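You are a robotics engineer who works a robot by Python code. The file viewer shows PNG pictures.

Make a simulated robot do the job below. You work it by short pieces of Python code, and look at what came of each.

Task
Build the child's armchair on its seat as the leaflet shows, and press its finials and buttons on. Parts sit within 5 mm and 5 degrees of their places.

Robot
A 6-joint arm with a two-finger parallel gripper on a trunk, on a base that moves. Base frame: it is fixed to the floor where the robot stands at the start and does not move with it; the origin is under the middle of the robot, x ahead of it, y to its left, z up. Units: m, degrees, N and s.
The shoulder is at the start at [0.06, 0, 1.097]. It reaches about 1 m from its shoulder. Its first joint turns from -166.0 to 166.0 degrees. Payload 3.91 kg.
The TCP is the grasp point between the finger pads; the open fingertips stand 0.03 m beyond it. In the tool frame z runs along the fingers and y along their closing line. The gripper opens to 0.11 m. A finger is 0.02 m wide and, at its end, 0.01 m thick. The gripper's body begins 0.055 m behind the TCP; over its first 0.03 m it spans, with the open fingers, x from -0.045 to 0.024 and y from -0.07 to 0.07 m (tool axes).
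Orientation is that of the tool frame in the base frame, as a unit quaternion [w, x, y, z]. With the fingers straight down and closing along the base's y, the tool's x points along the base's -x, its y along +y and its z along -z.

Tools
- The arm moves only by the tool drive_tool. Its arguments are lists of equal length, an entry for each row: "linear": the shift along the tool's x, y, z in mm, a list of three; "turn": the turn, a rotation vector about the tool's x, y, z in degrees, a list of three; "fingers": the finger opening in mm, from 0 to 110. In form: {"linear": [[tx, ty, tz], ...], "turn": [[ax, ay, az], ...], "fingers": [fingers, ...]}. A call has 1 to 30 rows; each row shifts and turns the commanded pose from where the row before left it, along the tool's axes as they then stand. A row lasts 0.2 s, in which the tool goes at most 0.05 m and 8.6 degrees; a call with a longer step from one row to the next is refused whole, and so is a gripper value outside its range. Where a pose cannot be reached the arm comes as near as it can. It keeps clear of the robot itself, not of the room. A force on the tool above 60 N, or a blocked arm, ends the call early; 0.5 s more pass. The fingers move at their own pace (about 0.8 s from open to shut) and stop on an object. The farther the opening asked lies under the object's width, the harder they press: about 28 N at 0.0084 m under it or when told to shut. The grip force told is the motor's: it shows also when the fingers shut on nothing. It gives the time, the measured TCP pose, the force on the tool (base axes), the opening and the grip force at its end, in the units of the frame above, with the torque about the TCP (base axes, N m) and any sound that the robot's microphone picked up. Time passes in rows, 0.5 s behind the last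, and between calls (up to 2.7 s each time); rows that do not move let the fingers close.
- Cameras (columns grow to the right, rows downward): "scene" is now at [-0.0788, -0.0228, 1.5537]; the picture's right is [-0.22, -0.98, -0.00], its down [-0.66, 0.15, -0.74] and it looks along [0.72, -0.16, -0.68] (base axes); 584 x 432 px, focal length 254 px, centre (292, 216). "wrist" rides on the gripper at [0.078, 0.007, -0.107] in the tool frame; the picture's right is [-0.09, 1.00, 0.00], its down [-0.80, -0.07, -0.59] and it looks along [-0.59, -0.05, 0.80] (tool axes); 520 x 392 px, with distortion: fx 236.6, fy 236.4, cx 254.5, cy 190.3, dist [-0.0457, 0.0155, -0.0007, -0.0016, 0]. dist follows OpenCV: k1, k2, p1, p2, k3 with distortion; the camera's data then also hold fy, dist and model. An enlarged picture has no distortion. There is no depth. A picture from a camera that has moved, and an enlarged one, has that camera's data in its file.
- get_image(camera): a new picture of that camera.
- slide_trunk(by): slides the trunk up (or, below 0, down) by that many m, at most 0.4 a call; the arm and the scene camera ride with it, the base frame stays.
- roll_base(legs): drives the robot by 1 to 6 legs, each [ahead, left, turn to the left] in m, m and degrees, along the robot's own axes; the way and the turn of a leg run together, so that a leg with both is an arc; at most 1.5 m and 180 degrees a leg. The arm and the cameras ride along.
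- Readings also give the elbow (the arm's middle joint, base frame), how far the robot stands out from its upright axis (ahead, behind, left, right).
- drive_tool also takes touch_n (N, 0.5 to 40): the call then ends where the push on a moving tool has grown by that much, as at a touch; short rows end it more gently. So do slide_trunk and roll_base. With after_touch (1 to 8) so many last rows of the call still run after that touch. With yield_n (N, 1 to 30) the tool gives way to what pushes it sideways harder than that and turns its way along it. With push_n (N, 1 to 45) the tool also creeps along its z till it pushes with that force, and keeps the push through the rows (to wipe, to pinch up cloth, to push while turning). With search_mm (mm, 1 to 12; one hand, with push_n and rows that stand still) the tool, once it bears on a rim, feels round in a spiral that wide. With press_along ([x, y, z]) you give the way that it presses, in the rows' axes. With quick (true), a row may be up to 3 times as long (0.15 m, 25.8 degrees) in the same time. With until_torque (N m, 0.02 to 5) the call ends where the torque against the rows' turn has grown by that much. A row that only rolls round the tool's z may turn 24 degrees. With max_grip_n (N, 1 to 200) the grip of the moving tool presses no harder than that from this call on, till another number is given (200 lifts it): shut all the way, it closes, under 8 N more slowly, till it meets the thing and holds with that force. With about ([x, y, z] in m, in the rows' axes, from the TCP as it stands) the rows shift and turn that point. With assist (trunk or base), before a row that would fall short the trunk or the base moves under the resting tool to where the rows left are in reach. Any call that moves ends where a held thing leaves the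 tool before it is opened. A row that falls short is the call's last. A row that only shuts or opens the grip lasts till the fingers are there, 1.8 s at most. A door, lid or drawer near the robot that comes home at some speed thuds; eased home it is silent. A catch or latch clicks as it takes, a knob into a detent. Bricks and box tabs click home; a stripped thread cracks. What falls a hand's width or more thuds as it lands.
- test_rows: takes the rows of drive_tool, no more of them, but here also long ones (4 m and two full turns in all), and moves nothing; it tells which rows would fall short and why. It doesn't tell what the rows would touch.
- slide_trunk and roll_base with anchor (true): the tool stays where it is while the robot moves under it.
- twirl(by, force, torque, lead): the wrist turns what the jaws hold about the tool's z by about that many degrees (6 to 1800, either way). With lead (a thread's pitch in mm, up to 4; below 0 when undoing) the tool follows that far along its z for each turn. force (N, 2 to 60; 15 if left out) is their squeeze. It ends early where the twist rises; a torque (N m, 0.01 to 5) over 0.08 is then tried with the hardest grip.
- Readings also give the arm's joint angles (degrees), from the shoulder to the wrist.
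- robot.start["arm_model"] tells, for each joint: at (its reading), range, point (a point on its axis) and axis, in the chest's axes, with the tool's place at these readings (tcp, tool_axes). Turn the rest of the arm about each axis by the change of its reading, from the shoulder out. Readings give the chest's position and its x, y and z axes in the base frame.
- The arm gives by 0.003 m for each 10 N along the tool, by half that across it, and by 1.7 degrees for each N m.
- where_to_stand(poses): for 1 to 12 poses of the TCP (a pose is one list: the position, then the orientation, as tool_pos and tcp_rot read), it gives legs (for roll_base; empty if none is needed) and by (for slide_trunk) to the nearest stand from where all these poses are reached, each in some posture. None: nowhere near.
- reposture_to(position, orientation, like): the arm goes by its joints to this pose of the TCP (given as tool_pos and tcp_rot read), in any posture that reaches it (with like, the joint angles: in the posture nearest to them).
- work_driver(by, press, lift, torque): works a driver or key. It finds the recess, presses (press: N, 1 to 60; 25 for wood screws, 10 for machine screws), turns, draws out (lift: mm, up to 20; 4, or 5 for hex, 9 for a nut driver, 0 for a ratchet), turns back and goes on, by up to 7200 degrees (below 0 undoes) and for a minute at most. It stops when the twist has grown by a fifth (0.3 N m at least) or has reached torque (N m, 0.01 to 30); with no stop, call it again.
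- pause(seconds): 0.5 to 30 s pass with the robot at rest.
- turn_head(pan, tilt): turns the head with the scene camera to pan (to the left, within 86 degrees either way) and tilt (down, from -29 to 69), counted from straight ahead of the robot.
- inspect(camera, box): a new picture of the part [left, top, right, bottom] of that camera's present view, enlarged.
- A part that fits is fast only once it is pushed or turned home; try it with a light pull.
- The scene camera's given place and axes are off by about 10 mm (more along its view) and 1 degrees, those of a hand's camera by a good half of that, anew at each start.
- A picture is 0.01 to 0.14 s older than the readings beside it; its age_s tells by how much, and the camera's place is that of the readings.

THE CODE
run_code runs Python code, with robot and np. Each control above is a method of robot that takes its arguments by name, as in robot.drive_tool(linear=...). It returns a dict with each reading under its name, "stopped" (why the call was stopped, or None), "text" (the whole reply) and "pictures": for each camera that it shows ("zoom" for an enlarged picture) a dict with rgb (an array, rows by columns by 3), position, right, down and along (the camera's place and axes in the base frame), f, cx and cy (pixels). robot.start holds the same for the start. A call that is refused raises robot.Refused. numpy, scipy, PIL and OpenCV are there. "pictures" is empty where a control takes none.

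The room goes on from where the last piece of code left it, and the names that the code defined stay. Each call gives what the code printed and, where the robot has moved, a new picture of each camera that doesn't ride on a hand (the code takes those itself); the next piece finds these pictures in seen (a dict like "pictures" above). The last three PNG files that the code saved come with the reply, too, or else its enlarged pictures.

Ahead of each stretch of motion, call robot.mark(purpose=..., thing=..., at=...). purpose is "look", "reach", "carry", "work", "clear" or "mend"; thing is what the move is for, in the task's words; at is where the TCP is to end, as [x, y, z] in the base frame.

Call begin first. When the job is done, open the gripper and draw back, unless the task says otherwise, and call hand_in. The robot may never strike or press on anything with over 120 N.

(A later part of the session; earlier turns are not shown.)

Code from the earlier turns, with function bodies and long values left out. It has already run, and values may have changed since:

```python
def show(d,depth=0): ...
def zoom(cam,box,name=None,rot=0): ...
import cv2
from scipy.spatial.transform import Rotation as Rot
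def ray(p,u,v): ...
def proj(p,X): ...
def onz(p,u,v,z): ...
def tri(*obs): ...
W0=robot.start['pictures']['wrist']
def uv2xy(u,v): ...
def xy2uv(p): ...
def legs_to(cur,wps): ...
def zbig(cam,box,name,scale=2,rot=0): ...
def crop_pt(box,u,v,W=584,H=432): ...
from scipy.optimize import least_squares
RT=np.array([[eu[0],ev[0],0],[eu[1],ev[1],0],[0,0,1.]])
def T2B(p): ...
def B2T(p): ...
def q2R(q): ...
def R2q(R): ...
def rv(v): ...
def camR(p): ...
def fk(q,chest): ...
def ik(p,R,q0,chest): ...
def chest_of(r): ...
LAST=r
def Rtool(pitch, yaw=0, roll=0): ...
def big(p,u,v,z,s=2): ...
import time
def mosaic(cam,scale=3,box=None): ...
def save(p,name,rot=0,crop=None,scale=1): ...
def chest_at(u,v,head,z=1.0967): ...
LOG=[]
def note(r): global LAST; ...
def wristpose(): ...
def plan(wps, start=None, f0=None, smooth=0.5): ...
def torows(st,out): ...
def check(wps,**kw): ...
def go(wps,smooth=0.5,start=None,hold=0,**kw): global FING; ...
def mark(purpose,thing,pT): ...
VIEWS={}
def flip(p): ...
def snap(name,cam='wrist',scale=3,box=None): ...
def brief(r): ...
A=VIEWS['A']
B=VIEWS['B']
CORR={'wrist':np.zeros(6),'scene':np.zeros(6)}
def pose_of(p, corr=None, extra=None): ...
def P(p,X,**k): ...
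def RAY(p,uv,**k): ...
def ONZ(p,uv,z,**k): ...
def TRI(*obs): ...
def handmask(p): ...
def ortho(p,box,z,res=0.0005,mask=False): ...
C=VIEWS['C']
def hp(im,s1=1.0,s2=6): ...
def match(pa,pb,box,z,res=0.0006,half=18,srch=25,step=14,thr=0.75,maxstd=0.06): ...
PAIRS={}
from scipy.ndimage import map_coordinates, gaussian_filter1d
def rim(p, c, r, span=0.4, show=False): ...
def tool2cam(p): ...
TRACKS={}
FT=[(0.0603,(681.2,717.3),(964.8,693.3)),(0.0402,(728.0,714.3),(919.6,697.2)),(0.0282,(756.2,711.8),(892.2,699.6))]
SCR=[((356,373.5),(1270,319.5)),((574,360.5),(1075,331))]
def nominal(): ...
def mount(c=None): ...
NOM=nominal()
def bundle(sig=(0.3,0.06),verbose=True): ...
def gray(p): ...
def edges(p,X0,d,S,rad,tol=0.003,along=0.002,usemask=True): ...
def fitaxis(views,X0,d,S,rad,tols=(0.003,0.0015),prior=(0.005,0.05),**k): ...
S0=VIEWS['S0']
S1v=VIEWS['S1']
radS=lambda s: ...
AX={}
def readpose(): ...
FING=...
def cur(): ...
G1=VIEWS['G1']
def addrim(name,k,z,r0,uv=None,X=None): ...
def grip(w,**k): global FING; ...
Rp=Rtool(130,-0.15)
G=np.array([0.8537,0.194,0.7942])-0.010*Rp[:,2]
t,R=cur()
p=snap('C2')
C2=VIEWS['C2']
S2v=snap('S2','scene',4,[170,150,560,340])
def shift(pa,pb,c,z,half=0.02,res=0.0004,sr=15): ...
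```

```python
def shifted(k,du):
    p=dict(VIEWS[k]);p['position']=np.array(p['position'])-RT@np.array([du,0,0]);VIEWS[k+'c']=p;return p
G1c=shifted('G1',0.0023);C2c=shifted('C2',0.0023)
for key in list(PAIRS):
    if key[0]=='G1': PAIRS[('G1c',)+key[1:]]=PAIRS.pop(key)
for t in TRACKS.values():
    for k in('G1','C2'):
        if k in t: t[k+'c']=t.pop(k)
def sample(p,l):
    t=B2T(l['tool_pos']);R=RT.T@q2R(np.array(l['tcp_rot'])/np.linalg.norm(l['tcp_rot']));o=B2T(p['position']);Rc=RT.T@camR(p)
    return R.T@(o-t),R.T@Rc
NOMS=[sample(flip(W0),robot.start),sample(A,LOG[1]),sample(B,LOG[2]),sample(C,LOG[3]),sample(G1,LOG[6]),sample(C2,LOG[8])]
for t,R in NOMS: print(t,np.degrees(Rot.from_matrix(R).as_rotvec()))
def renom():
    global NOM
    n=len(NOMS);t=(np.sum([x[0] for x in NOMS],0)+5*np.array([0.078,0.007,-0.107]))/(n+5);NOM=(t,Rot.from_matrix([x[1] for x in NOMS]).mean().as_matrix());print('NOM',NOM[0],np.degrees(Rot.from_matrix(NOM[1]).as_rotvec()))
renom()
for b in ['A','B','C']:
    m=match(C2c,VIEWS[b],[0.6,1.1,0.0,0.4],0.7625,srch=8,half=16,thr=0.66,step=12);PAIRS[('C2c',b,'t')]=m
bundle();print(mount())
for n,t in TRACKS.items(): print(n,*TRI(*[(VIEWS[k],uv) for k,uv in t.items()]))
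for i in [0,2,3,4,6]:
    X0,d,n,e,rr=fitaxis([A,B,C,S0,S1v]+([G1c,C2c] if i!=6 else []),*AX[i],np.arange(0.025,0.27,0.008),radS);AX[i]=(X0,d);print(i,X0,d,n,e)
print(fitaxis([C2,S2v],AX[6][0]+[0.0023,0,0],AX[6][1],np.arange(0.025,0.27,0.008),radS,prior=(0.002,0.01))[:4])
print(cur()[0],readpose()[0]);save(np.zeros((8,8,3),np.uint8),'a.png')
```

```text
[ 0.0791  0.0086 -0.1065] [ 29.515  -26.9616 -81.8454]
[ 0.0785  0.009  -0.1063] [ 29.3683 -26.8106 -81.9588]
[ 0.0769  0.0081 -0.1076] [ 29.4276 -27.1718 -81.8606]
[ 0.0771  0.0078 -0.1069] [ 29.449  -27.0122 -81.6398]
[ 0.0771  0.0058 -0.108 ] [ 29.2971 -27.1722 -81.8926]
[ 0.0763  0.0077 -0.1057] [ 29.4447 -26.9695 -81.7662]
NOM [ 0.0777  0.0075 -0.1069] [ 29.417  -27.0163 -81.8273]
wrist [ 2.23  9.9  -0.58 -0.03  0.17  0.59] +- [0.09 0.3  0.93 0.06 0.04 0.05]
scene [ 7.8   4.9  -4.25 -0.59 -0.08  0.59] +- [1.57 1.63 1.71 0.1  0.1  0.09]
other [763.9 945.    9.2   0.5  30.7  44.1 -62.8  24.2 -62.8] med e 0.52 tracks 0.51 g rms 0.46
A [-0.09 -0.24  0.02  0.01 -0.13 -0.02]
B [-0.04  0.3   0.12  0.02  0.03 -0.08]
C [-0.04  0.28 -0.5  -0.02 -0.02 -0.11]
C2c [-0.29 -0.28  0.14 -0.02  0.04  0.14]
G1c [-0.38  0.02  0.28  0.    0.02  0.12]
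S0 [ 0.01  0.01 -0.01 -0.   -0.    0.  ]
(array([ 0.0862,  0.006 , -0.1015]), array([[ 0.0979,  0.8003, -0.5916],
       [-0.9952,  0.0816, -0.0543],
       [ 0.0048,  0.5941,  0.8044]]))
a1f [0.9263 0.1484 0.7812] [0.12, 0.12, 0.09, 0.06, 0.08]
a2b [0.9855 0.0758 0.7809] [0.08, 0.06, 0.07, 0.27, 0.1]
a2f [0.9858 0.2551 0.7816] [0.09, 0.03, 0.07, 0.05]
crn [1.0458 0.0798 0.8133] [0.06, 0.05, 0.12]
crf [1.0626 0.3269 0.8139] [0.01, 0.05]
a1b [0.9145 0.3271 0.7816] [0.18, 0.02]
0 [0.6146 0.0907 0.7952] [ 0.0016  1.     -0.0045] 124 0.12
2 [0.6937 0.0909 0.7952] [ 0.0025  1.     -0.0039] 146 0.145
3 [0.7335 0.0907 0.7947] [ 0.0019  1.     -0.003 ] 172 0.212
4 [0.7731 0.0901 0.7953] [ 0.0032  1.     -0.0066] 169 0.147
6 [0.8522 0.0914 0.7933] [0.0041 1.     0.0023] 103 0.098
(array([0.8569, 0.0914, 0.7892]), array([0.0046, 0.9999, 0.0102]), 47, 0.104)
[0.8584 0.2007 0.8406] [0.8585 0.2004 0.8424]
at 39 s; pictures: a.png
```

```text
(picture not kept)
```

```python
TS=np.array([0.0023,0,0])
X0,d,n,e,_=fitaxis([C2],AX[6][0]+TS,AX[6][1],np.arange(0.025,0.2,0.004),radS,prior=(0.001,0.004),usemask=False);print(X0+0.103*d,d,n,e)
Rp=Rtool(130,-0.2)
G=np.array([0.8550,0.194,0.7943])-0.010*Rp[:,2]
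mark('reach','long back spindle 1',G)
r=go([(G,Rp,26,0.06)],smooth=0.3)
print(readpose()[0],G)
p=snap('G2');NOMS.append(sample(p,LAST))
def intool(p,X): t,R=p['tool'];return (np.array(X)-t)@R
X0,d,n,e,_=fitaxis([p],AX[6][0]+TS,AX[6][1],np.arange(0.025,0.15,0.004),radS,prior=(0.001,0.004),usemask=False);print(X0+0.103*d,d,n,e,intool(p,X0+0.103*d))
save(p,'a.png',scale=0.6)
```

```text
[0.8573 0.1944 0.7935] [0.0048 1.     0.0023] 44 0.083
t 40.3 T [0.8547 0.2007 0.8021] pitch 130.0 yaw -0.1 roll -0.1 F [ 2.8 -0.9  0.3] M [-0.01  0.01 -0.02] w 0.0256 0.1  
[0.8543 0.1994 0.8022] [0.855  0.2004 0.802 ]
[0.8568 0.1944 0.7935] [0.0047 1.     0.0023] 32 0.035 [-0.0006 -0.0021  0.0106]
at 40 s; pictures: scene, a.png
```

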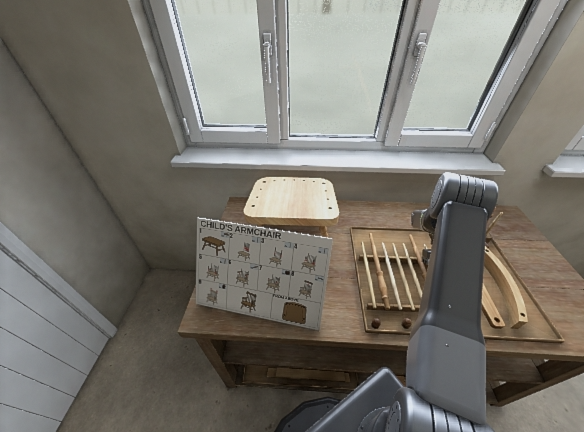

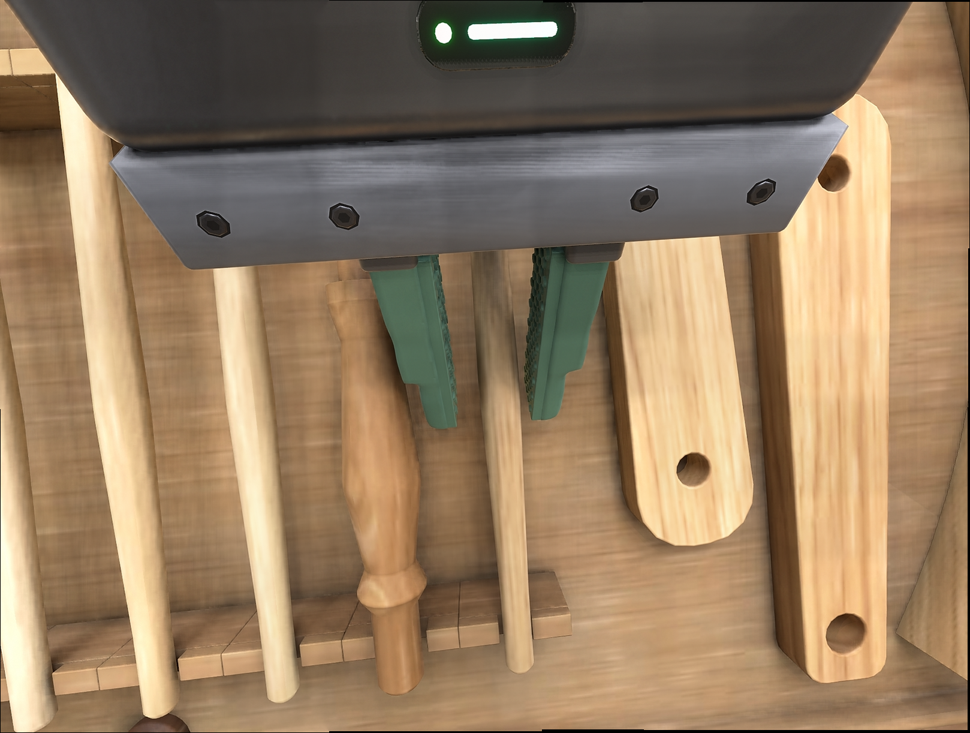

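```python
r=note(robot.drive_tool(linear=[[0,-1.7,0],[0,0,0]],turn=[[0,0,0]]*2,fingers=[22,0]));FING=0;brief(r)
p=snap('G2b');NOMS.append(sample(p,LAST))
X0,d,n,e,_=fitaxis([p],AX[6][0]+[0.004,0,0],AX[6][1],np.arange(0.025,0.075,0.004),radS,prior=(0.001,0.004),usemask=False);print(X0+0.103*d,d,n,e,intool(p,X0+0.103*d),intool(p,X0),d@p['tool'][1])
save(p,'a.png',crop=(600,400,1100,1200))
```

```text
t 41.1 T [0.8559 0.2008 0.8025] pitch 130.2 yaw -0.1 roll -0.2 F [ 0.6  0.  -0.4] M [-0.01 -0.01  0.01] w 0.0126 28.5  
[0.8559 0.1944 0.7935] [0.0065 1.     0.0024] 13 0.042 [-0.0009 -0.0001  0.011 ] [0.0777 0.0003 0.0777] [-0.7625 -0.0041 -0.6469]
at 41 s; pictures: scene, a.png
```

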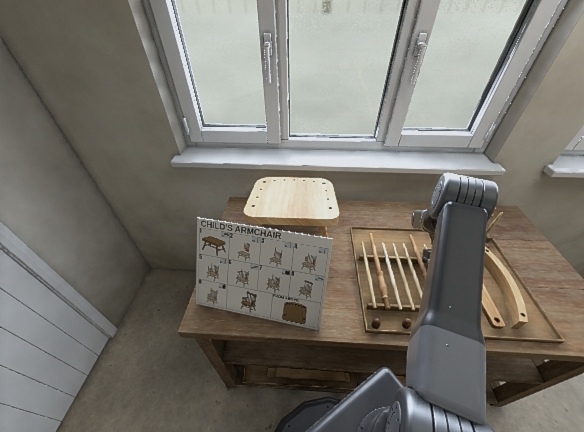

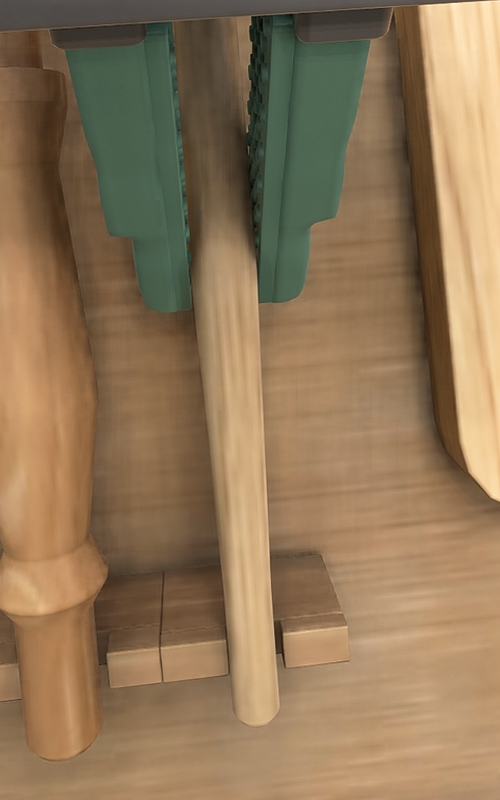

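```python
HELD=dict(b=np.array([0.0777,0.0003,0.0777]),d=np.array([-0.7625,-0.0041,-0.6469]))
t,R=cur()
mark('carry','long back spindle 1',[0.246,0.55,1.03])
wps=[(t+[0,0,0.05],R,0,0.12),([0.76,0.28,1.0],Rtool(105,8),0),([0.53,0.42,1.12],Rtool(72,22),0)]
check(wps);r=go(wps)
p=snap('D');NOMS.append(sample(p,LAST));save(p,'a.png')
q=snap('SD','scene',5,[240,90,420,240]);save(q,'b.png')
```

```text
rows 16 err 0.0 
 min [-61.  47.   0.  50. -13.  64. -18.] 
 max [-34.  80.   0.  60.   5.  90. -15.] 
 step [3. 5. 0. 2. 2. 3. 0.] 
 end [-61.  47.   0.  51.   5.  64. -16.]
t 45.2 T [0.5323 0.4209 1.1196] pitch 71.7 yaw 21.7 roll 0.0 F [ 0.3  0.4 -1.2] M [-0.01 -0.01  0.02] w 0.0126 28.0
at 45 s; pictures: scene, a.png, b.png
```

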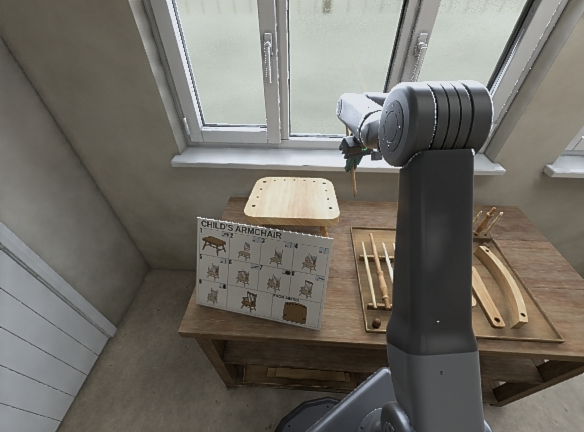

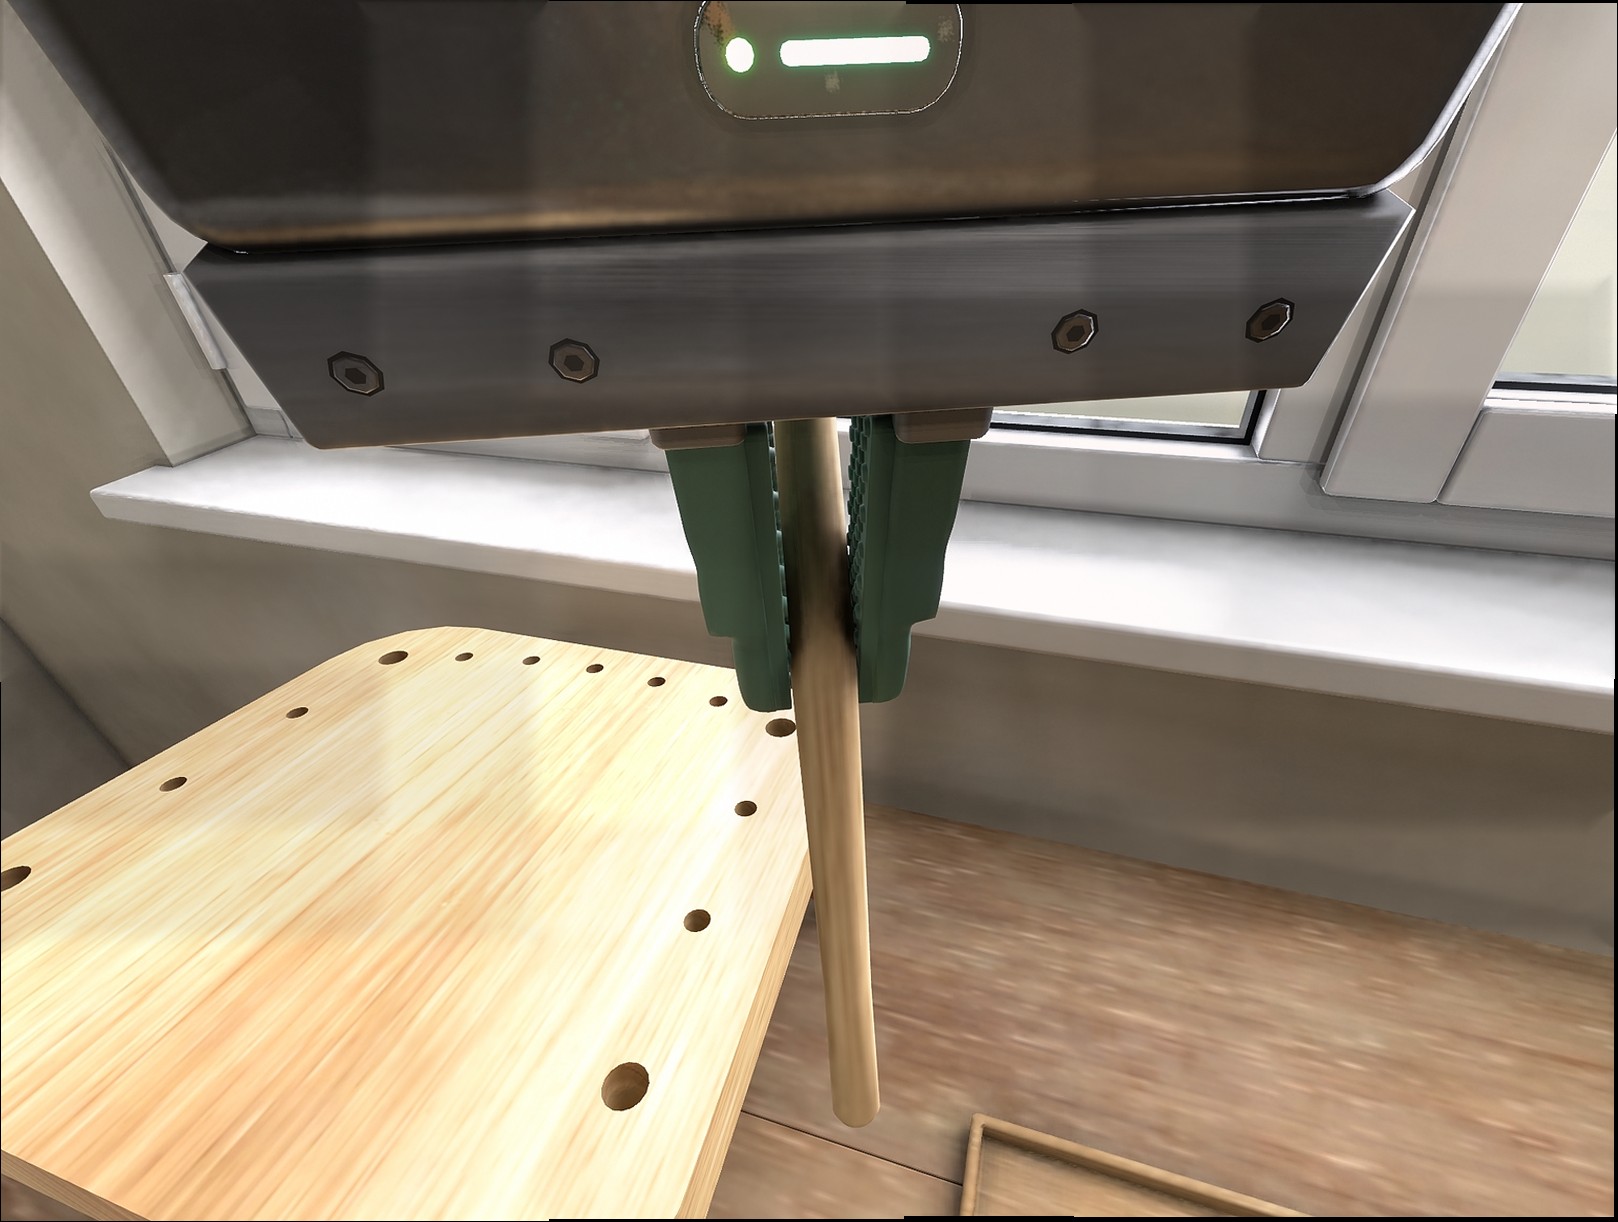

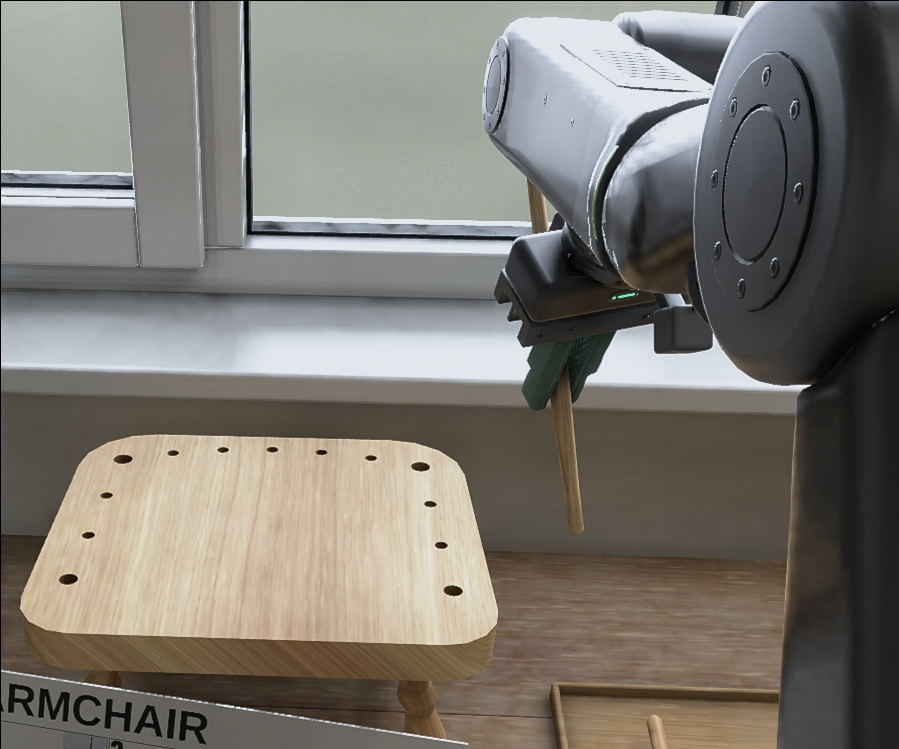

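```python
D=VIEWS['D'];SD=VIEWS['SD']
dpx={'PL':(393,657),'b1':(464,656),'b2':(531,660),'b3':(594,668),'b4':(656,681),'b5':(718,701),'l1':(297,712),'l2':(173,784),'r1':(746,808),'r2':(697,920),'SR':(625,1086)}
spx={'PL':(123,459),'b1':(173,453),'b2':(223,450),'b3':(272,450),'b4':(321,452),'b5':(371,458),'PR':(420,467),'l1':(106,495),'l2':(88,535),'SL':(68,579),'r1':(430,504),'r2':(441,545),'SR':(453,590)}
for k in dpx: print(k,*TRI((D,dpx[k]),(SD,spx[k])))
HR={k:(0.0085 if k[0]=='P' else 0.0075 if k[0]=='S' else 0.0052) for k in spx}
zs=np.mean([TRI((D,dpx[k]),(SD,spx[k]))[0][2] for k in dpx])
for k in spx:
    X=ONZ(SD,spx[k],zs);o=[]
    for v in ['SD','S0seat','S1seat']+(['D'] if k in dpx else []):
        c,r1,e=addrim(k,v,zs,HR[k],X=X if v!='D' else ONZ(D,dpx[k],zs));o.append((round(r1*2000,2),round(e,2)))
    print(k,o)
bundle()
HOLE={}
for k in spx:
    HOLE[k],e=TRI(*[(VIEWS[v],uv) for v,uv in TRACKS[k].items()]);print(k,HOLE[k],e)
```

```text
PL [0.2119 0.5615 0.937 ] [0.39, 3.87]
b1 [0.2528 0.574  0.9359] [0.4, 4.02]
b2 [0.2947 0.5812 0.9351] [0.39, 3.94]
b3 [0.3363 0.5835 0.9351] [0.42, 4.21]
b4 [0.3779 0.5812 0.9354] [0.38, 3.84]
b5 [0.4199 0.5731 0.9363] [0.39, 3.88]
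l1 [0.2064 0.5027 0.9429] [0.38, 3.85]
l2 [0.2014 0.4432 0.9487] [0.39, 3.85]
r1 [0.465  0.5033 0.9419] [0.41, 4.12]
r2 [0.4697 0.4441 0.9477] [0.43, 4.35]
SR [0.4746 0.3845 0.9536] [0.42, 4.15]
PL [(np.float64(14.4), 0.35), (np.float64(14.08), 0.33), (np.float64(14.09), 0.34), (np.float64(14.59), 0.29)]
b1 [(np.float64(9.08), 0.12), (np.float64(8.9), 0.21), (np.float64(8.97), 0.11), (np.float64(9.2), 0.2)]
b2 [(np.float64(8.95), 0.18), (np.float64(8.78), 0.19), (np.float64(9.11), 0.21), (np.float64(9.04), 0.16)]
b3 [(np.float64(8.78), 0.15), (np.float64(8.83), 0.2), (np.float64(8.71), 0.2), (np.float64(9.17), 0.16)]
b4 [(np.float64(9.15), 0.2), (np.float64(8.7), 0.16), (np.float64(9.0), 0.17), (np.float64(9.14), 0.15)]
b5 [(np.float64(8.98), 0.13), (np.float64(8.85), 0.16), (np.float64(9.01), 0.15), (np.float64(9.22), 0.1)]
PR [(np.float64(14.15), 0.34), (np.float64(14.15), 0.37), (np.float64(14.18), 0.31)]
l1 [(np.float64(9.13), 0.2), (np.float64(9.08), 0.21), (np.float64(9.01), 0.18), (np.float64(9.7), 0.16)]
l2 [(np.float64(9.13), 0.12), (np.float64(9.11), 0.2), (np.float64(9.19), 0.17), (np.float64(10.25), 0.16)]
SL [(np.float64(12.89), 0.21), (np.float64(12.87), 0.19), (np.float64(13.06), 0.21)]
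r1 [(np.float64(9.1), 0.1), (np.float64(8.99), 0.15), (np.float64(9.0), 0.2), (np.float64(9.48), 0.13)]
r2 [(np.float64(9.13), 0.12), (np.float64(8.98), 0.23), (np.float64(9.32), 0.12), (np.float64(9.99), 0.08)]
SR [(np.float64(12.88), 0.2), (np.float64(12.9), 0.24), (np.float64(13.06), 0.27), (np.float64(14.5), 0.09)]
wrist [ 2.19 10.01 -2.    0.    0.19  0.59] +- [0.09 0.29 0.78 0.06 0.04 0.05]
scene [ 5.56  2.62 -7.18 -0.58 -0.11  0.61] +- [1.34 1.35 1.44 0.07 0.09 0.07]
other [764.7 945.    9.6   0.6  30.4  44.7 -63.3  24.5 -63.3] med e 0.5 tracks 0.38 g rms 0.36
A [-0.01 -0.35 -0.1   0.03 -0.13 -0.  ]
B [-0.12  0.2   0.09  0.02  0.04 -0.07]
C [-0.07  0.31 -0.44 -0.02 -0.03 -0.1 ]
C2c [-0.32 -0.24  0.25 -0.03  0.03  0.14]
D [ 0.09  0.1  -0.04 -0.01  0.   -0.04]
G1c [-0.29  0.06  0.27 -0.01  0.03  0.11]
S0 [ 0.12  0.09 -0.02 -0.05  0.07 -0.01]
S0seat [-0.09 -0.03 -0.02  0.01 -0.01  0.01]
S1seat [-0.07 -0.01 -0.02  0.02 -0.02  0.01]
SD [ 0.05 -0.04  0.06  0.02 -0.03 -0.01]
PL [0.2082 0.5638 0.9346] [0.08, 0.07, 0.1, 0.01]
b1 [0.2492 0.5762 0.9335] [0.04, 0.07, 0.11, 0.01]
b2 [0.2914 0.584  0.9326] [0.12, 0.12, 0.09, 0.01]
b3 [0.3334 0.5868 0.9323] [0.08, 0.06, 0.07, 0.0]
b4 [0.3756 0.5844 0.9324] [0.25, 0.29, 0.13, 0.02]
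b5 [0.4178 0.5766 0.9332] [0.17, 0.07, 0.12, 0.01]
PR [0.4586 0.5624 0.9357] [0.14, 0.06, 0.11]
l1 [0.2032 0.5037 0.9411] [0.11, 0.08, 0.14, 0.02]
l2 [0.1986 0.4435 0.9476] [0.04, 0.09, 0.07, 0.01]
SL [0.1931 0.3858 0.952 ] [0.2, 0.12, 0.09]
r1 [0.4641 0.5043 0.9405] [0.12, 0.05, 0.05, 0.02]
r2 [0.4692 0.4441 0.9471] [0.07, 0.08, 0.01, 0.0]
SR [0.4744 0.3841 0.9534] [0.16, 0.2, 0.05, 0.01]
at 45 s; pictures: none, as the robot has not moved
```

```python
def rim(p,c,r,span=0.4,Rn=np.eye(3),skip=None):
    if '_l' not in p: p['_l']=cv2.cvtColor(p['rgb'],cv2.COLOR_RGB2GRAY).astype(np.float32)
    g=p['_l'];c=np.array(c,float)
    th=np.linspace(0,2*np.pi,72,endpoint=False);D2=np.stack([np.cos(th),np.sin(th)],1);D=D2@Rn[:,:2].T
    for it in range(3):
        rr=r*np.linspace(1-span,1+span,61);X=c+D[:,None]*rr[None,:,None];uv=P(p,X).astype(np.float32)
        I=cv2.remap(g,uv[...,0],uv[...,1],cv2.INTER_CUBIC);G=gaussian_filter1d(I,2,axis=1,order=1);k=G.argmax(1).clip(1,59);i=np.arange(72)
        den=G[i,k-1]+G[i,k+1]-2*G[i,k];kk=k+np.clip((G[i,k-1]-G[i,k+1])/2/np.where(den<0,den,-1),-1,1)
        E=D2*np.interp(kk,np.arange(61),rr)[:,None];w=np.clip(G[i,k]/max(np.percentile(G[i,k],70),1e-6),0,1)
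        s=least_squares(lambda x:w*(np.linalg.norm(E-x[:2],axis=1)-x[2])*1000,[0,0,r],loss='cauchy',f_scale=0.15,x_scale=1e-3)
        c=c+Rn[:,:2]@s.x[:2];r=s.x[2];span=max(span*0.6,0.2)
    return c,r,float(np.median(np.abs(s.fun)))
def seatframe():
    X=np.array(list(HOLE.values()));c=X.mean(0);n=np.linalg.svd(X-c)[2][2];n*=np.sign(n[2])
    x=sum(HOLE[b]-HOLE[a] for a,b in[('PL','PR'),('b1','b5'),('l1','r1'),('l2','r2'),('SL','SR')]);x-=n*(x@n);x/=np.linalg.norm(x)
    R=np.stack([x,np.cross(n,x),n],1);o=(HOLE['PL']+HOLE['PR'])/2;o-=n*((o-c)@n);return o,R
for it in range(2):
    SO,SR_=seatframe()
    for k in spx:
        o=[]
        for v in TRACKS[k]:
            c,r1,e=rim(VIEWS[v],HOLE[k],HR[k],Rn=SR_);TRACKS[k][v]=P(VIEWS[v],c);o.append((round(float(r1)*2000,2),round(e,2)))
        HOLE[k],e=TRI(*[(VIEWS[v],uv) for v,uv in TRACKS[k].items()])
        if it: print(k,((HOLE[k]-SO)@SR_*1000).round(1),o)
print(SO,SR_,np.degrees(np.arccos(SR_[2,2])))
c=P(D,HOLE['SR']);ux=520-(c[0]-D['cx'])/3-(520-254.5);uy=190.3-(c[1]-D['cy'])/3;ux=254.5-(c[0]-D['cx'])/3
p=snap('Dsr','wrist',8,[ux-30,uy-22,ux+30,uy+22]);p['extra']=D['extra']
im=np.clip((p['rgb']/255.)**0.7*255,0,255).astype(np.uint8);im=cv2.resize(im,None,fx=3,fy=3,interpolation=cv2.INTER_CUBIC)
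for dv,col in[(SR_[:,2],(0,255,0)),(np.array([0,0,1.]),(255,0,0))]:
    for dep in(0.01,0.02):
        for a in np.linspace(0,6.28,40):
            q=P(p,HOLE['SR']+0.0075*(np.cos(a)*SR_[:,0]+np.sin(a)*SR_[:,1])-dep*dv)*3+1;cv2.circle(im,(int(q[0]),int(q[1])),1,col,-1)
c=P(p,HOLE['SR'])*3;save(im,'a.png',crop=(c[0]-400,c[1]-300,c[0]+400,c[1]+500))
```

```text
PL [-125.4    0.3   -0.1] [(15.58, 0.12), (15.59, 0.09), (15.67, 0.1), (15.89, 0.1)]
b1 [-84.3  12.9  -0. ] [(9.57, 0.07), (9.63, 0.09), (9.65, 0.08), (9.98, 0.08)]
b2 [-42.1  20.8  -0. ] [(9.62, 0.11), (9.57, 0.12), (9.73, 0.07), (9.86, 0.07)]
b3 [-0.  23.4 -0. ] [(9.54, 0.09), (9.53, 0.13), (9.69, 0.09), (9.8, 0.05)]
b4 [42.1 20.8  0. ] [(9.43, 0.19), (9.71, 0.07), (9.74, 0.1), (9.94, 0.06)]
b5 [84.3 13.  -0. ] [(9.52, 0.08), (9.62, 0.1), (9.64, 0.11), (9.86, 0.07)]
PR [125.3  -0.5   0.4] [(15.51, 0.1), (15.66, 0.08), (15.63, 0.07)]
l1 [-130.4  -60.    -0.1] [(9.73, 0.07), (9.6, 0.07), (9.66, 0.09), (10.09, 0.07)]
l2 [-135.3 -120.3   -0.2] [(9.64, 0.08), (9.78, 0.07), (9.72, 0.08), (10.07, 0.05)]
SL [-140.  -181.6    0.3] [(13.66, 0.09), (13.7, 0.07), (13.74, 0.06)]
r1 [130.4 -60.1  -0.1] [(9.63, 0.12), (9.65, 0.08), (9.7, 0.08), (9.94, 0.04)]
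r2 [ 135.4 -120.5   -0.1] [(9.5, 0.08), (9.63, 0.1), (9.7, 0.07), (10.05, 0.03)]
SR [ 140.4 -180.8   -0.1] [(13.62, 0.09), (13.71, 0.08), (13.76, 0.07), (14.1, 0.04)]
[0.3335 0.5635 0.9347] [[ 1.     -0.0028  0.0017]
 [ 0.0026  0.9943  0.1061]
 [-0.002  -0.1061  0.9944]] 6.09336484637835
at 45 s; pictures: a.png
```

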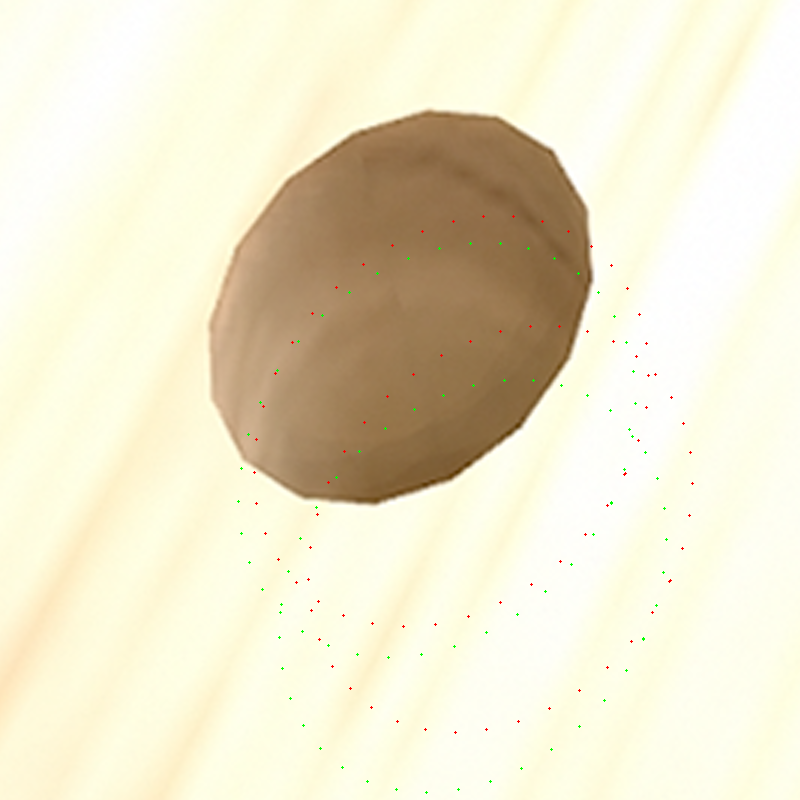

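```python
DIST=[(('crn','crf'),('PL','PR')),(('a2f','a2b'),('PR','SR')),(('a1f','a1b'),('PL','SL'))]
FS={'wrist':1.0,'scene':1.0}
for p in VIEWS.values(): p.setdefault('f0',p['f'])
def bundle(sig=(0.3,0.06),verbose=True,fsig=1e-4,usedist=True,wp=0.5):
    obs=[(a,b,np.array([x for x,y in m]),np.array([y for x,y in m]),kind) for (a,b,kind),m in PAIRS.items() if len(m)]
    names=sorted({o[0] for o in obs}|{o[1] for o in obs}|{k for t in TRACKS.values() for k in t});ix={k:12+6*i for i,k in enumerate(names)};n0=12+6*len(names)
    Aw=VIEWS['A']
    for k in names: VIEWS[k].setdefault('f0',VIEWS[k]['f'])
    def f(x,parts=False):
        co={'wrist':x[:6],'scene':x[6:12]};fs={'wrist':1+x[-2]/100,'scene':1+x[-1]/100};res=[];res2=[];PS={k:pose_of(VIEWS[k],corr=co[VIEWS[k]['cam']],extra=x[ix[k]:ix[k]+6]) for k in names}
        F={k:VIEWS[k]['f0']*fs[VIEWS[k]['cam']] for k in names};XX={}
        def rr(k,uv):
            p=VIEWS[k];d=np.c_[(uv[:,0]-p['cx'])/F[k],(uv[:,1]-p['cy'])/F[k],np.ones(len(uv))]@PS[k][1].T;return PS[k][0],d/np.linalg.norm(d,axis=1,keepdims=True)
        for a,b,ua,ub,kind in obs:
            oa,da=rr(a,ua);ob,db=rr(b,ub);n=np.cross(da,db);nn=np.linalg.norm(n,axis=1);t=ob-oa
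            sa=(np.cross(t,db)*n).sum(1)/nn**2;sb=(np.cross(t,da)*n).sum(1)/nn**2
            e=(n@t)/nn/np.hypot(sa/F[a],sb/F[b]);res.append(e/0.5)
            X=(oa+da*sa[:,None]+ob+db*sb[:,None])/2
            if kind=='f': res.append(X[:,2]/0.006)
            elif kind=='t': res.append((X[:,2]-x[n0]/1000)/0.003)
        for n,t in TRACKS.items():
            if len(t)<2: continue
            Am=np.zeros((3,3));bm=np.zeros(3)
            for k,uv in t.items():
                o,d=rr(k,uv[None]);M=np.eye(3)-np.outer(d[0],d[0]);w=1 if VIEWS[k]['cam']=='wrist' else 0.3;Am+=w*M;bm+=w*M@o
            X=np.linalg.solve(Am,bm);XX[n]=X
            for k,uv in t.items():
                c=(X-PS[k][0])@PS[k][1];p=VIEWS[k];res2.append((np.array([c[0]/c[2]*F[k]+p['cx'],c[1]/c[2]*F[k]+p['cy']])-uv)/0.3)
        e=np.concatenate(res);e=np.sign(e)*np.sqrt(np.log1p(e**2/2)*2);e2=np.concatenate(res2)
        t,R=mount(x[:6]);g=[]
        def pj(X): c=(np.array(X)-t)@R;return np.array([c[0]/c[2]*F['A']+Aw['cx'],c[1]/c[2]*F['A']+Aw['cy']])
        fx,fy,fz=x[n0+2:n0+5]/1000
        for w,l,r_ in FT: g+=list((pj([fx,w/2+fy,fz])-l)/0.8)+list((pj([fx,-w/2-fy,fz])-r_)/0.8)
        g+=[(fx-0.008)/0.003,(fz-0.03)/0.001]
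        for i,(l,r_) in enumerate(SCR):
            sy,sz=x[n0+5+2*i:n0+7+2*i]/1000;g+=list((pj([0.024,sy,sz])-l)/0.8)+list((pj([0.024,-sy,sz])-r_)/0.8)
        dd=np.array([[np.linalg.norm(XX[a]-XX[b])*1000 for a,b in pr] for pr in DIST])
        pri=np.r_[x[:3]/5,x[3:6]/0.5,x[6:9]/8,x[9:12]/0.8,(x[12:n0].reshape(-1,6)/np.repeat(sig,3)).ravel(),(x[n0+1]-945)/30,x[-2:]/fsig,(dd[:,0]-dd[:,1])/(0.25 if usedist else 100)]
        if parts: return e,e2,np.array(g),pri,dd
        return np.r_[e*wp,e2,g,pri]
    x0=np.r_[CORR['wrist'],CORR['scene'],np.concatenate([VIEWS[k].get('extra',np.zeros(6)) for k in names]),762,945,9,0,30,44,-63,24,-63,0,0]
    s=least_squares(f,x0,max_nfev=25);x=s.x
    CORR['wrist']=x[:6].copy();CORR['scene']=x[6:12].copy();FS['wrist']=1+x[-2]/100;FS['scene']=1+x[-1]/100
    for k in names: VIEWS[k]['extra']=x[ix[k]:ix[k]+6].copy()
    for p in VIEWS.values(): p.setdefault('f0',p['f']);p['f']=p['f0']*FS[p['cam']]
    sd=np.sqrt(np.diag(np.linalg.pinv(s.jac.T@s.jac)))
    e,e2,g,pri,dd=f(x,True)
    print('cost',round(s.cost,1),'wrist',x[:6].round(2),'+-',sd[:6].round(2));print('scene',x[6:12].round(2),'+-',sd[6:12].round(2));print('other',x[n0:].round(2),'med e',np.median(np.abs(e)).round(2),'tracks',e2.std().round(2),'g rms',g.std().round(2),'dist',dd.round(1).tolist())
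    if verbose:
        for k in names: print(k,VIEWS[k]['extra'].round(2))
t0=time.time()
bundle(sig=(0.3,0.06),verbose=False,usedist=False);print(time.time()-t0)
bundle(sig=(0.7,0.15),usedist=True)
bundle(sig=(0.3,0.06),fsig=1,usedist=True)
```

```text
cost 470.3 wrist [ 2.19 10.03 -2.08  0.01  0.19  0.59] +- [0.09 0.3  0.79 0.06 0.04 0.05]
scene [ 5.52  2.53 -7.29 -0.59 -0.12  0.62] +- [1.34 1.35 1.44 0.07 0.09 0.07]
other [764.72 945.     9.6    0.63  30.37  44.79 -63.33  24.57 -63.34  -0.
   0.  ] med e 0.49 tracks 0.28 g rms 0.36 dist [[248.3, 250.8], [179.7, 181.4], [179.7, 182.0]]
7.482732772827148
cost 448.8 wrist [ 2.21 10.02 -2.87  0.02  0.18  0.58] +- [0.13 0.47 1.15 0.09 0.06 0.06]
scene [ 6.16  3.09 -3.27 -0.5  -0.05  0.58] +- [1.69 1.72 2.23 0.12 0.12 0.13]
other [766.3  945.     9.75   0.71  30.22  45.11 -63.7   24.75 -63.71  -0.
   0.  ] med e 0.52 tracks 0.33 g rms 0.31 dist [[248.5, 248.7], [179.4, 179.4], [179.2, 179.2]]
A [-0.04 -0.95  0.15  0.01 -0.18 -0.  ]
B [-0.26  0.38 -0.01  0.06  0.01 -0.07]
C [-0.44  0.61 -0.73 -0.03 -0.01 -0.1 ]
C2c [-0.65 -0.3  -0.02 -0.11  0.05  0.17]
D [ 0.07  0.26 -0.47  0.05 -0.09 -0.07]
G1c [-0.66  0.35  1.03 -0.02 -0.05  0.35]
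S0 [ 0.24  0.32 -0.43 -0.08  0.09  0.02]
S0seat [ 0.04 -0.08  0.26  0.02 -0.03 -0.  ]
S1seat [-0.08 -0.1   0.04  0.02 -0.03  0.  ]
SD [-0.15 -0.11  0.11  0.02 -0.03 -0.  ]
cost 468.5 wrist [ 2.17  9.93 -0.8  -0.05  0.19  0.6 ] +- [0.09 0.29 0.93 0.06 0.04 0.05]
scene [  2.05   3.26 -12.04  -0.53   0.12   0.64] +- [1.26 1.48 2.36 0.08 0.07 0.07]
other [764.15 945.     9.53   0.6   30.48  44.39 -62.98  24.35 -62.99  -0.59
   0.73] med e 0.52 tracks 0.31 g rms 0.39 dist [[249.4, 249.4], [180.3, 180.2], [179.9, 180.0]]
A [ 0.06 -0.36 -0.03  0.04 -0.09 -0.03]
B [-0.08  0.11  0.14  0.    0.02 -0.05]
C [-0.18  0.36 -0.47 -0.   -0.03 -0.1 ]
C2c [-0.39 -0.23  0.18 -0.03  0.02  0.16]
D [ 0.06  0.11 -0.07 -0.01 -0.   -0.04]
G1c [-0.35  0.07  0.28 -0.01  0.02  0.12]
S0 [ 0.09  0.12 -0.06 -0.06  0.05 -0.02]
S0seat [ 0.01  0.   -0.08  0.02 -0.02  0.01]
S1seat [-0.04 -0.06  0.04  0.02 -0.02  0.01]
SD [-0.06 -0.06  0.07  0.02 -0.02  0.  ]
at 45 s; pictures: none, as the robot has not moved
```

```python
bundle(sig=(0.5,0.1),verbose=False)
def upd_holes():
    global SO,SR_
    for k in spx: HOLE[k]=TRI(*[(VIEWS[v],uv) for v,uv in TRACKS[k].items()])[0]
    SO,SR_=seatframe()
upd_holes();print(SO,SR_[:,2],HOLE['b1'])
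def align(a,b):
    a=a/np.linalg.norm(a);b=b/np.linalg.norm(b);c=np.cross(a,b);s=np.linalg.norm(c)
    return np.eye(3) if s<1e-9 else Rot.from_rotvec(c/s*np.arctan2(s,a@b)).as_matrix()
def placepose(H,tip,yaw,n=None):
    n=SR_[:,2] if n is None else n
    pitch=np.degrees(np.arctan2(-H['d'][2],-H['d'][0]));R=SR_@Rtool(pitch,yaw);R=align(R@H['d'],n)@R
    return np.array(tip)-R@H['b'],R
t,R=D['tool'];X0,d,n,e,_=fitaxis([D,SD],t+R@HELD['b'],R@HELD['d'],np.arange(0.008,0.07,0.003),radS,prior=(0.001,0.01),usemask=False)
print('in hand',intool(D,X0),d@R,n,e,HELD)
tp,Rq=placepose(HELD,HOLE['b1']+0.02*SR_[:,2],14);print(tp)
wps=[(tp+[0.05,-0.03,0.03],Rq,0),(tp,Rq,0,0.12)]
check(wps)
mark('carry','long back spindle 1',tp-0.04*SR_[:,2]);r=go(wps)
p=snap('E');NOMS.append(sample(p,LAST));save(p,'a.png')
q=snap('SE','scene',6,[240,140,340,225]);save(q,'b.png')
```

```text
cost 458.6 wrist [ 2.17 10.05 -2.8   0.01  0.2   0.6 ] +- [0.11 0.39 0.98 0.07 0.05 0.06]
scene [ 5.04  2.5  -4.01 -0.55 -0.    0.61] +- [1.42 1.51 1.82 0.1  0.1  0.09]
other [765.84 945.     9.76   0.71  30.25  45.1  -63.64  24.74 -63.64  -0.
   0.  ] med e 0.51 tracks 0.31 g rms 0.34 dist [[248.9, 249.0], [179.6, 179.5], [179.4, 179.4]]
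[0.3353 0.5607 0.9374] [0.0007 0.1019 0.9948] [0.2515 0.5733 0.9361]
in hand [0.0797 0.0004 0.0753] [-0.7617 -0.0021 -0.648 ] 42 0.037 {'b': array([0.0777, 0.0003, 0.0777]), 'd': array([-0.7625, -0.0041, -0.6469])}
[0.2537 0.5777 1.0659]
rows 12 err 0.0 
 min [-80.  48.   0.  16. -10.  40. -16.] 
 max [-62.  75.   0.  51.   5.  62.  17.] 
 step [3. 4. 0. 6. 3. 4. 5.] 
 end [-80.  75.   0.  16. -10.  46.  17.]
t 48.1 T [0.2555 0.578  1.0671] pitch 46.1 yaw 14.2 roll 1.1 F [ 0.2 -0.2 -0.9] M [-0.01  0.03  0.05] w 0.0126 28.1
at 48 s; pictures: scene, a.png, b.png
```

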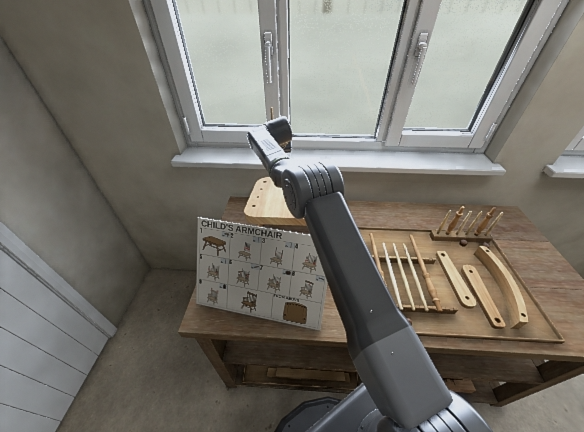

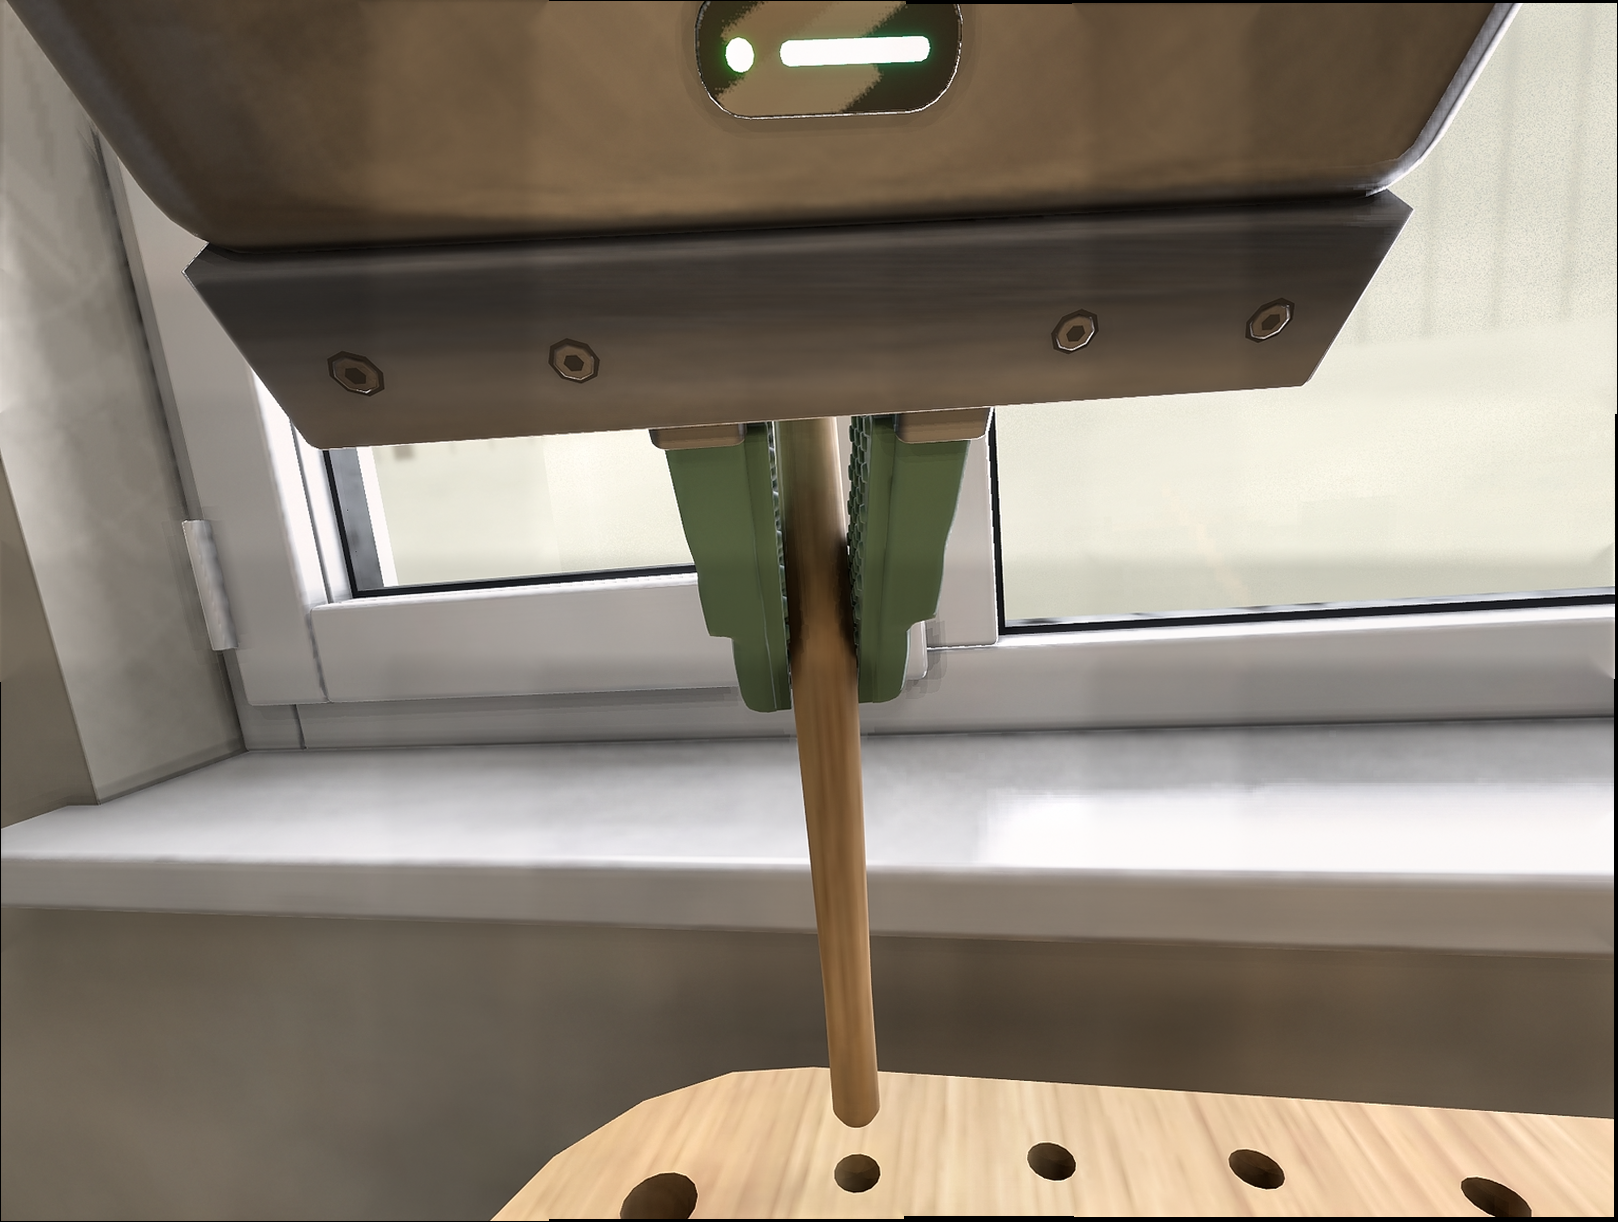

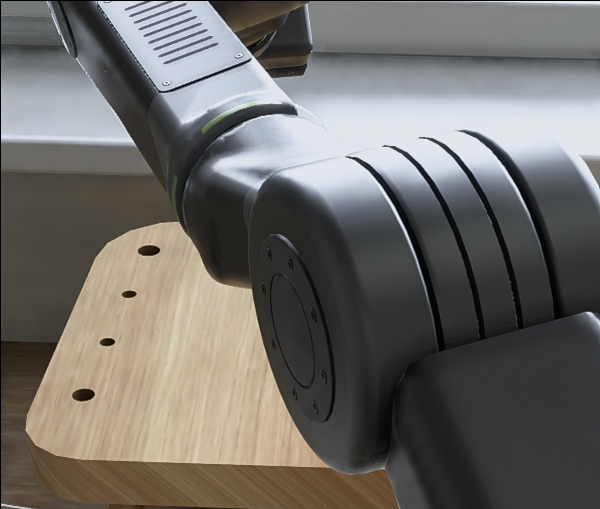

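```python
E=VIEWS['E']
for k,uv in {'b1':(857,1172),'b2':(1051,1161),'b3':(1256,1169)}.items():
    o,d=RAY(E,uv);X=o+d*((SO-o)@SR_[:,2])/(d@SR_[:,2]);c,r1,e=rim(E,X,0.005,Rn=SR_);TRACKS[k]['E']=P(E,c);print(k,((c-HOLE[k])@SR_*1000).round(2),round(r1*2000,2),e)
renom()
bundle(sig=(0.5,0.1))
upd_holes();print(SO,SR_[:,2])
for k in spx: print(k,((HOLE[k]-SO)@SR_*1000).round(1),end='; ')
for i in [0,2,3,4,6]:
    X0,d,n,e,rr=fitaxis([A,B,C,S0,S1v]+([G1c,C2c] if i!=6 else []),*AX[i],np.arange(0.025,0.27,0.008),radS);AX[i]=(X0,d);print(i,X0,d,n,e)
t,R=D['tool'];X0,d,n,e,rr=fitaxis([D,SD],t+R@HELD['b'],R@HELD['d'],np.arange(0.008,0.07,0.003),radS,prior=(0.001,0.01),usemask=False)
print('in hand',intool(D,X0),d@R,n,e);print(np.array(rr).T*1000)
g=VIEWS['G2b'];X0,d,n,e,rr=fitaxis([g],AX[6][0]+[0.004,0,0],AX[6][1],np.arange(0.025,0.075,0.004),radS,prior=(0.001,0.004),usemask=False);print('from rack',intool(g,X0),d@g['tool'][1])
uv=P(E,E['tool'][0]+E['tool'][1]@HELD['b']);ux=254.5-(uv[0]-E['cx'])/3;uy=190.3-(uv[1]-E['cy'])/3
p=snap('Ez','wrist',6,[ux-40,max(0,uy-30),ux+40,max(0,uy-30)+60]);p['extra']=E['extra'];save(p,'a.png',scale=2)
```

```text
b1 [ 0.5   3.52 -0.  ] 10.15 0.022386656702035754
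b2 [0.82 3.39 0.08] 10.16 0.026120227326388745
b3 [1.15 3.18 0.09] 10.16 0.022693802752236092
NOM [ 0.0775  0.0076 -0.1067] [ 29.4509 -26.9833 -81.8693]
cost 460.7 wrist [ 2.2  10.03 -3.58  0.02  0.21  0.68] +- [0.1  0.38 0.86 0.07 0.05 0.05]
scene [ 4.38  1.82 -4.54 -0.52  0.05  0.73] +- [1.38 1.47 1.62 0.09 0.09 0.09]
other [766.47 945.     9.84   0.75  30.04  45.27 -63.94  24.83 -63.95  -0.
   0.  ] med e 0.51 tracks 0.31 g rms 0.38 dist [[249.0, 249.2], [179.6, 179.6], [179.5, 179.5]]
A [-0.13 -0.78 -0.07  0.03 -0.16 -0.01]
B [-0.28  0.27  0.01  0.06  0.01 -0.07]
C [-0.35  0.57 -0.58 -0.02 -0.04 -0.11]
C2c [-0.58 -0.24  0.16 -0.08  0.01  0.16]
D [ 0.26 -0.07 -0.06  0.07  0.06 -0.02]
E [-0.18  0.11 -0.35 -0.05 -0.03 -0.02]
G1c [-0.82  0.26  0.86 -0.03 -0.01  0.26]
S0 [ 0.14  0.19 -0.3  -0.06  0.07 -0.04]
S0seat [ 0.   -0.01  0.15  0.02 -0.02  0.01]
S1seat [-0.04 -0.08  0.03  0.02 -0.02  0.03]
SD [-0.09 -0.09  0.09  0.02 -0.02  0.02]
[0.3359 0.5616 0.9381] [0.0014 0.1017 0.9948]
PL [-124.6    0.2    0.1]; b1 [-83.7  12.8   0. ]; b2 [-41.9  20.7  -0.1]; b3 [-0.1 23.4 -0.1]; b4 [41.9 20.8 -0.1]; b5 [83.7 13.1 -0.1]; PR [124.6  -0.2   0.3]; l1 [-129.6  -59.7    0.1]; l2 [-134.4 -119.6    0.2]; SL [-139.5 -178.7   -0.3]; r1 [129.7 -59.4  -0.1]; r2 [ 134.8 -119.3    0. ]; SR [ 139.8 -179.2    0.1]; 0 [0.6129 0.0907 0.7964] [ 0.004   1.     -0.0017] 124 0.387
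2 [0.6923 0.0909 0.7955] [0.003  1.     0.0073] 162 0.388
3 [0.7323 0.0908 0.7957] [0.0027 1.     0.0023] 161 0.426
4 [0.7719 0.0901 0.7959] [ 0.0059  1.     -0.003 ] 169 0.381
6 [0.8516 0.0914 0.7959] [ 0.0058  1.     -0.0009] 103 0.177
in hand [0.0801 0.0001 0.0748] [-0.7612 -0.0039 -0.6485] 42 0.034
[[ 8.     11.     14.     17.     20.     23.     26.     29.     32.
  35.     38.     41.     44.     47.     50.     53.     56.     59.
  62.     65.     68.    ]
 [ 4.9319  4.9195  4.8865  4.8838  4.8928  4.8781  4.8589  4.9506  5.0434
   5.1183  5.1587  5.4103  5.8167  5.5778  5.5873  5.6671  5.7509  5.8243
   5.9043  5.9844  6.0632]]
from rack [0.0793 0.0005 0.0757] [-0.7646 -0.0058 -0.6445]
at 48 s; pictures: a.png
```

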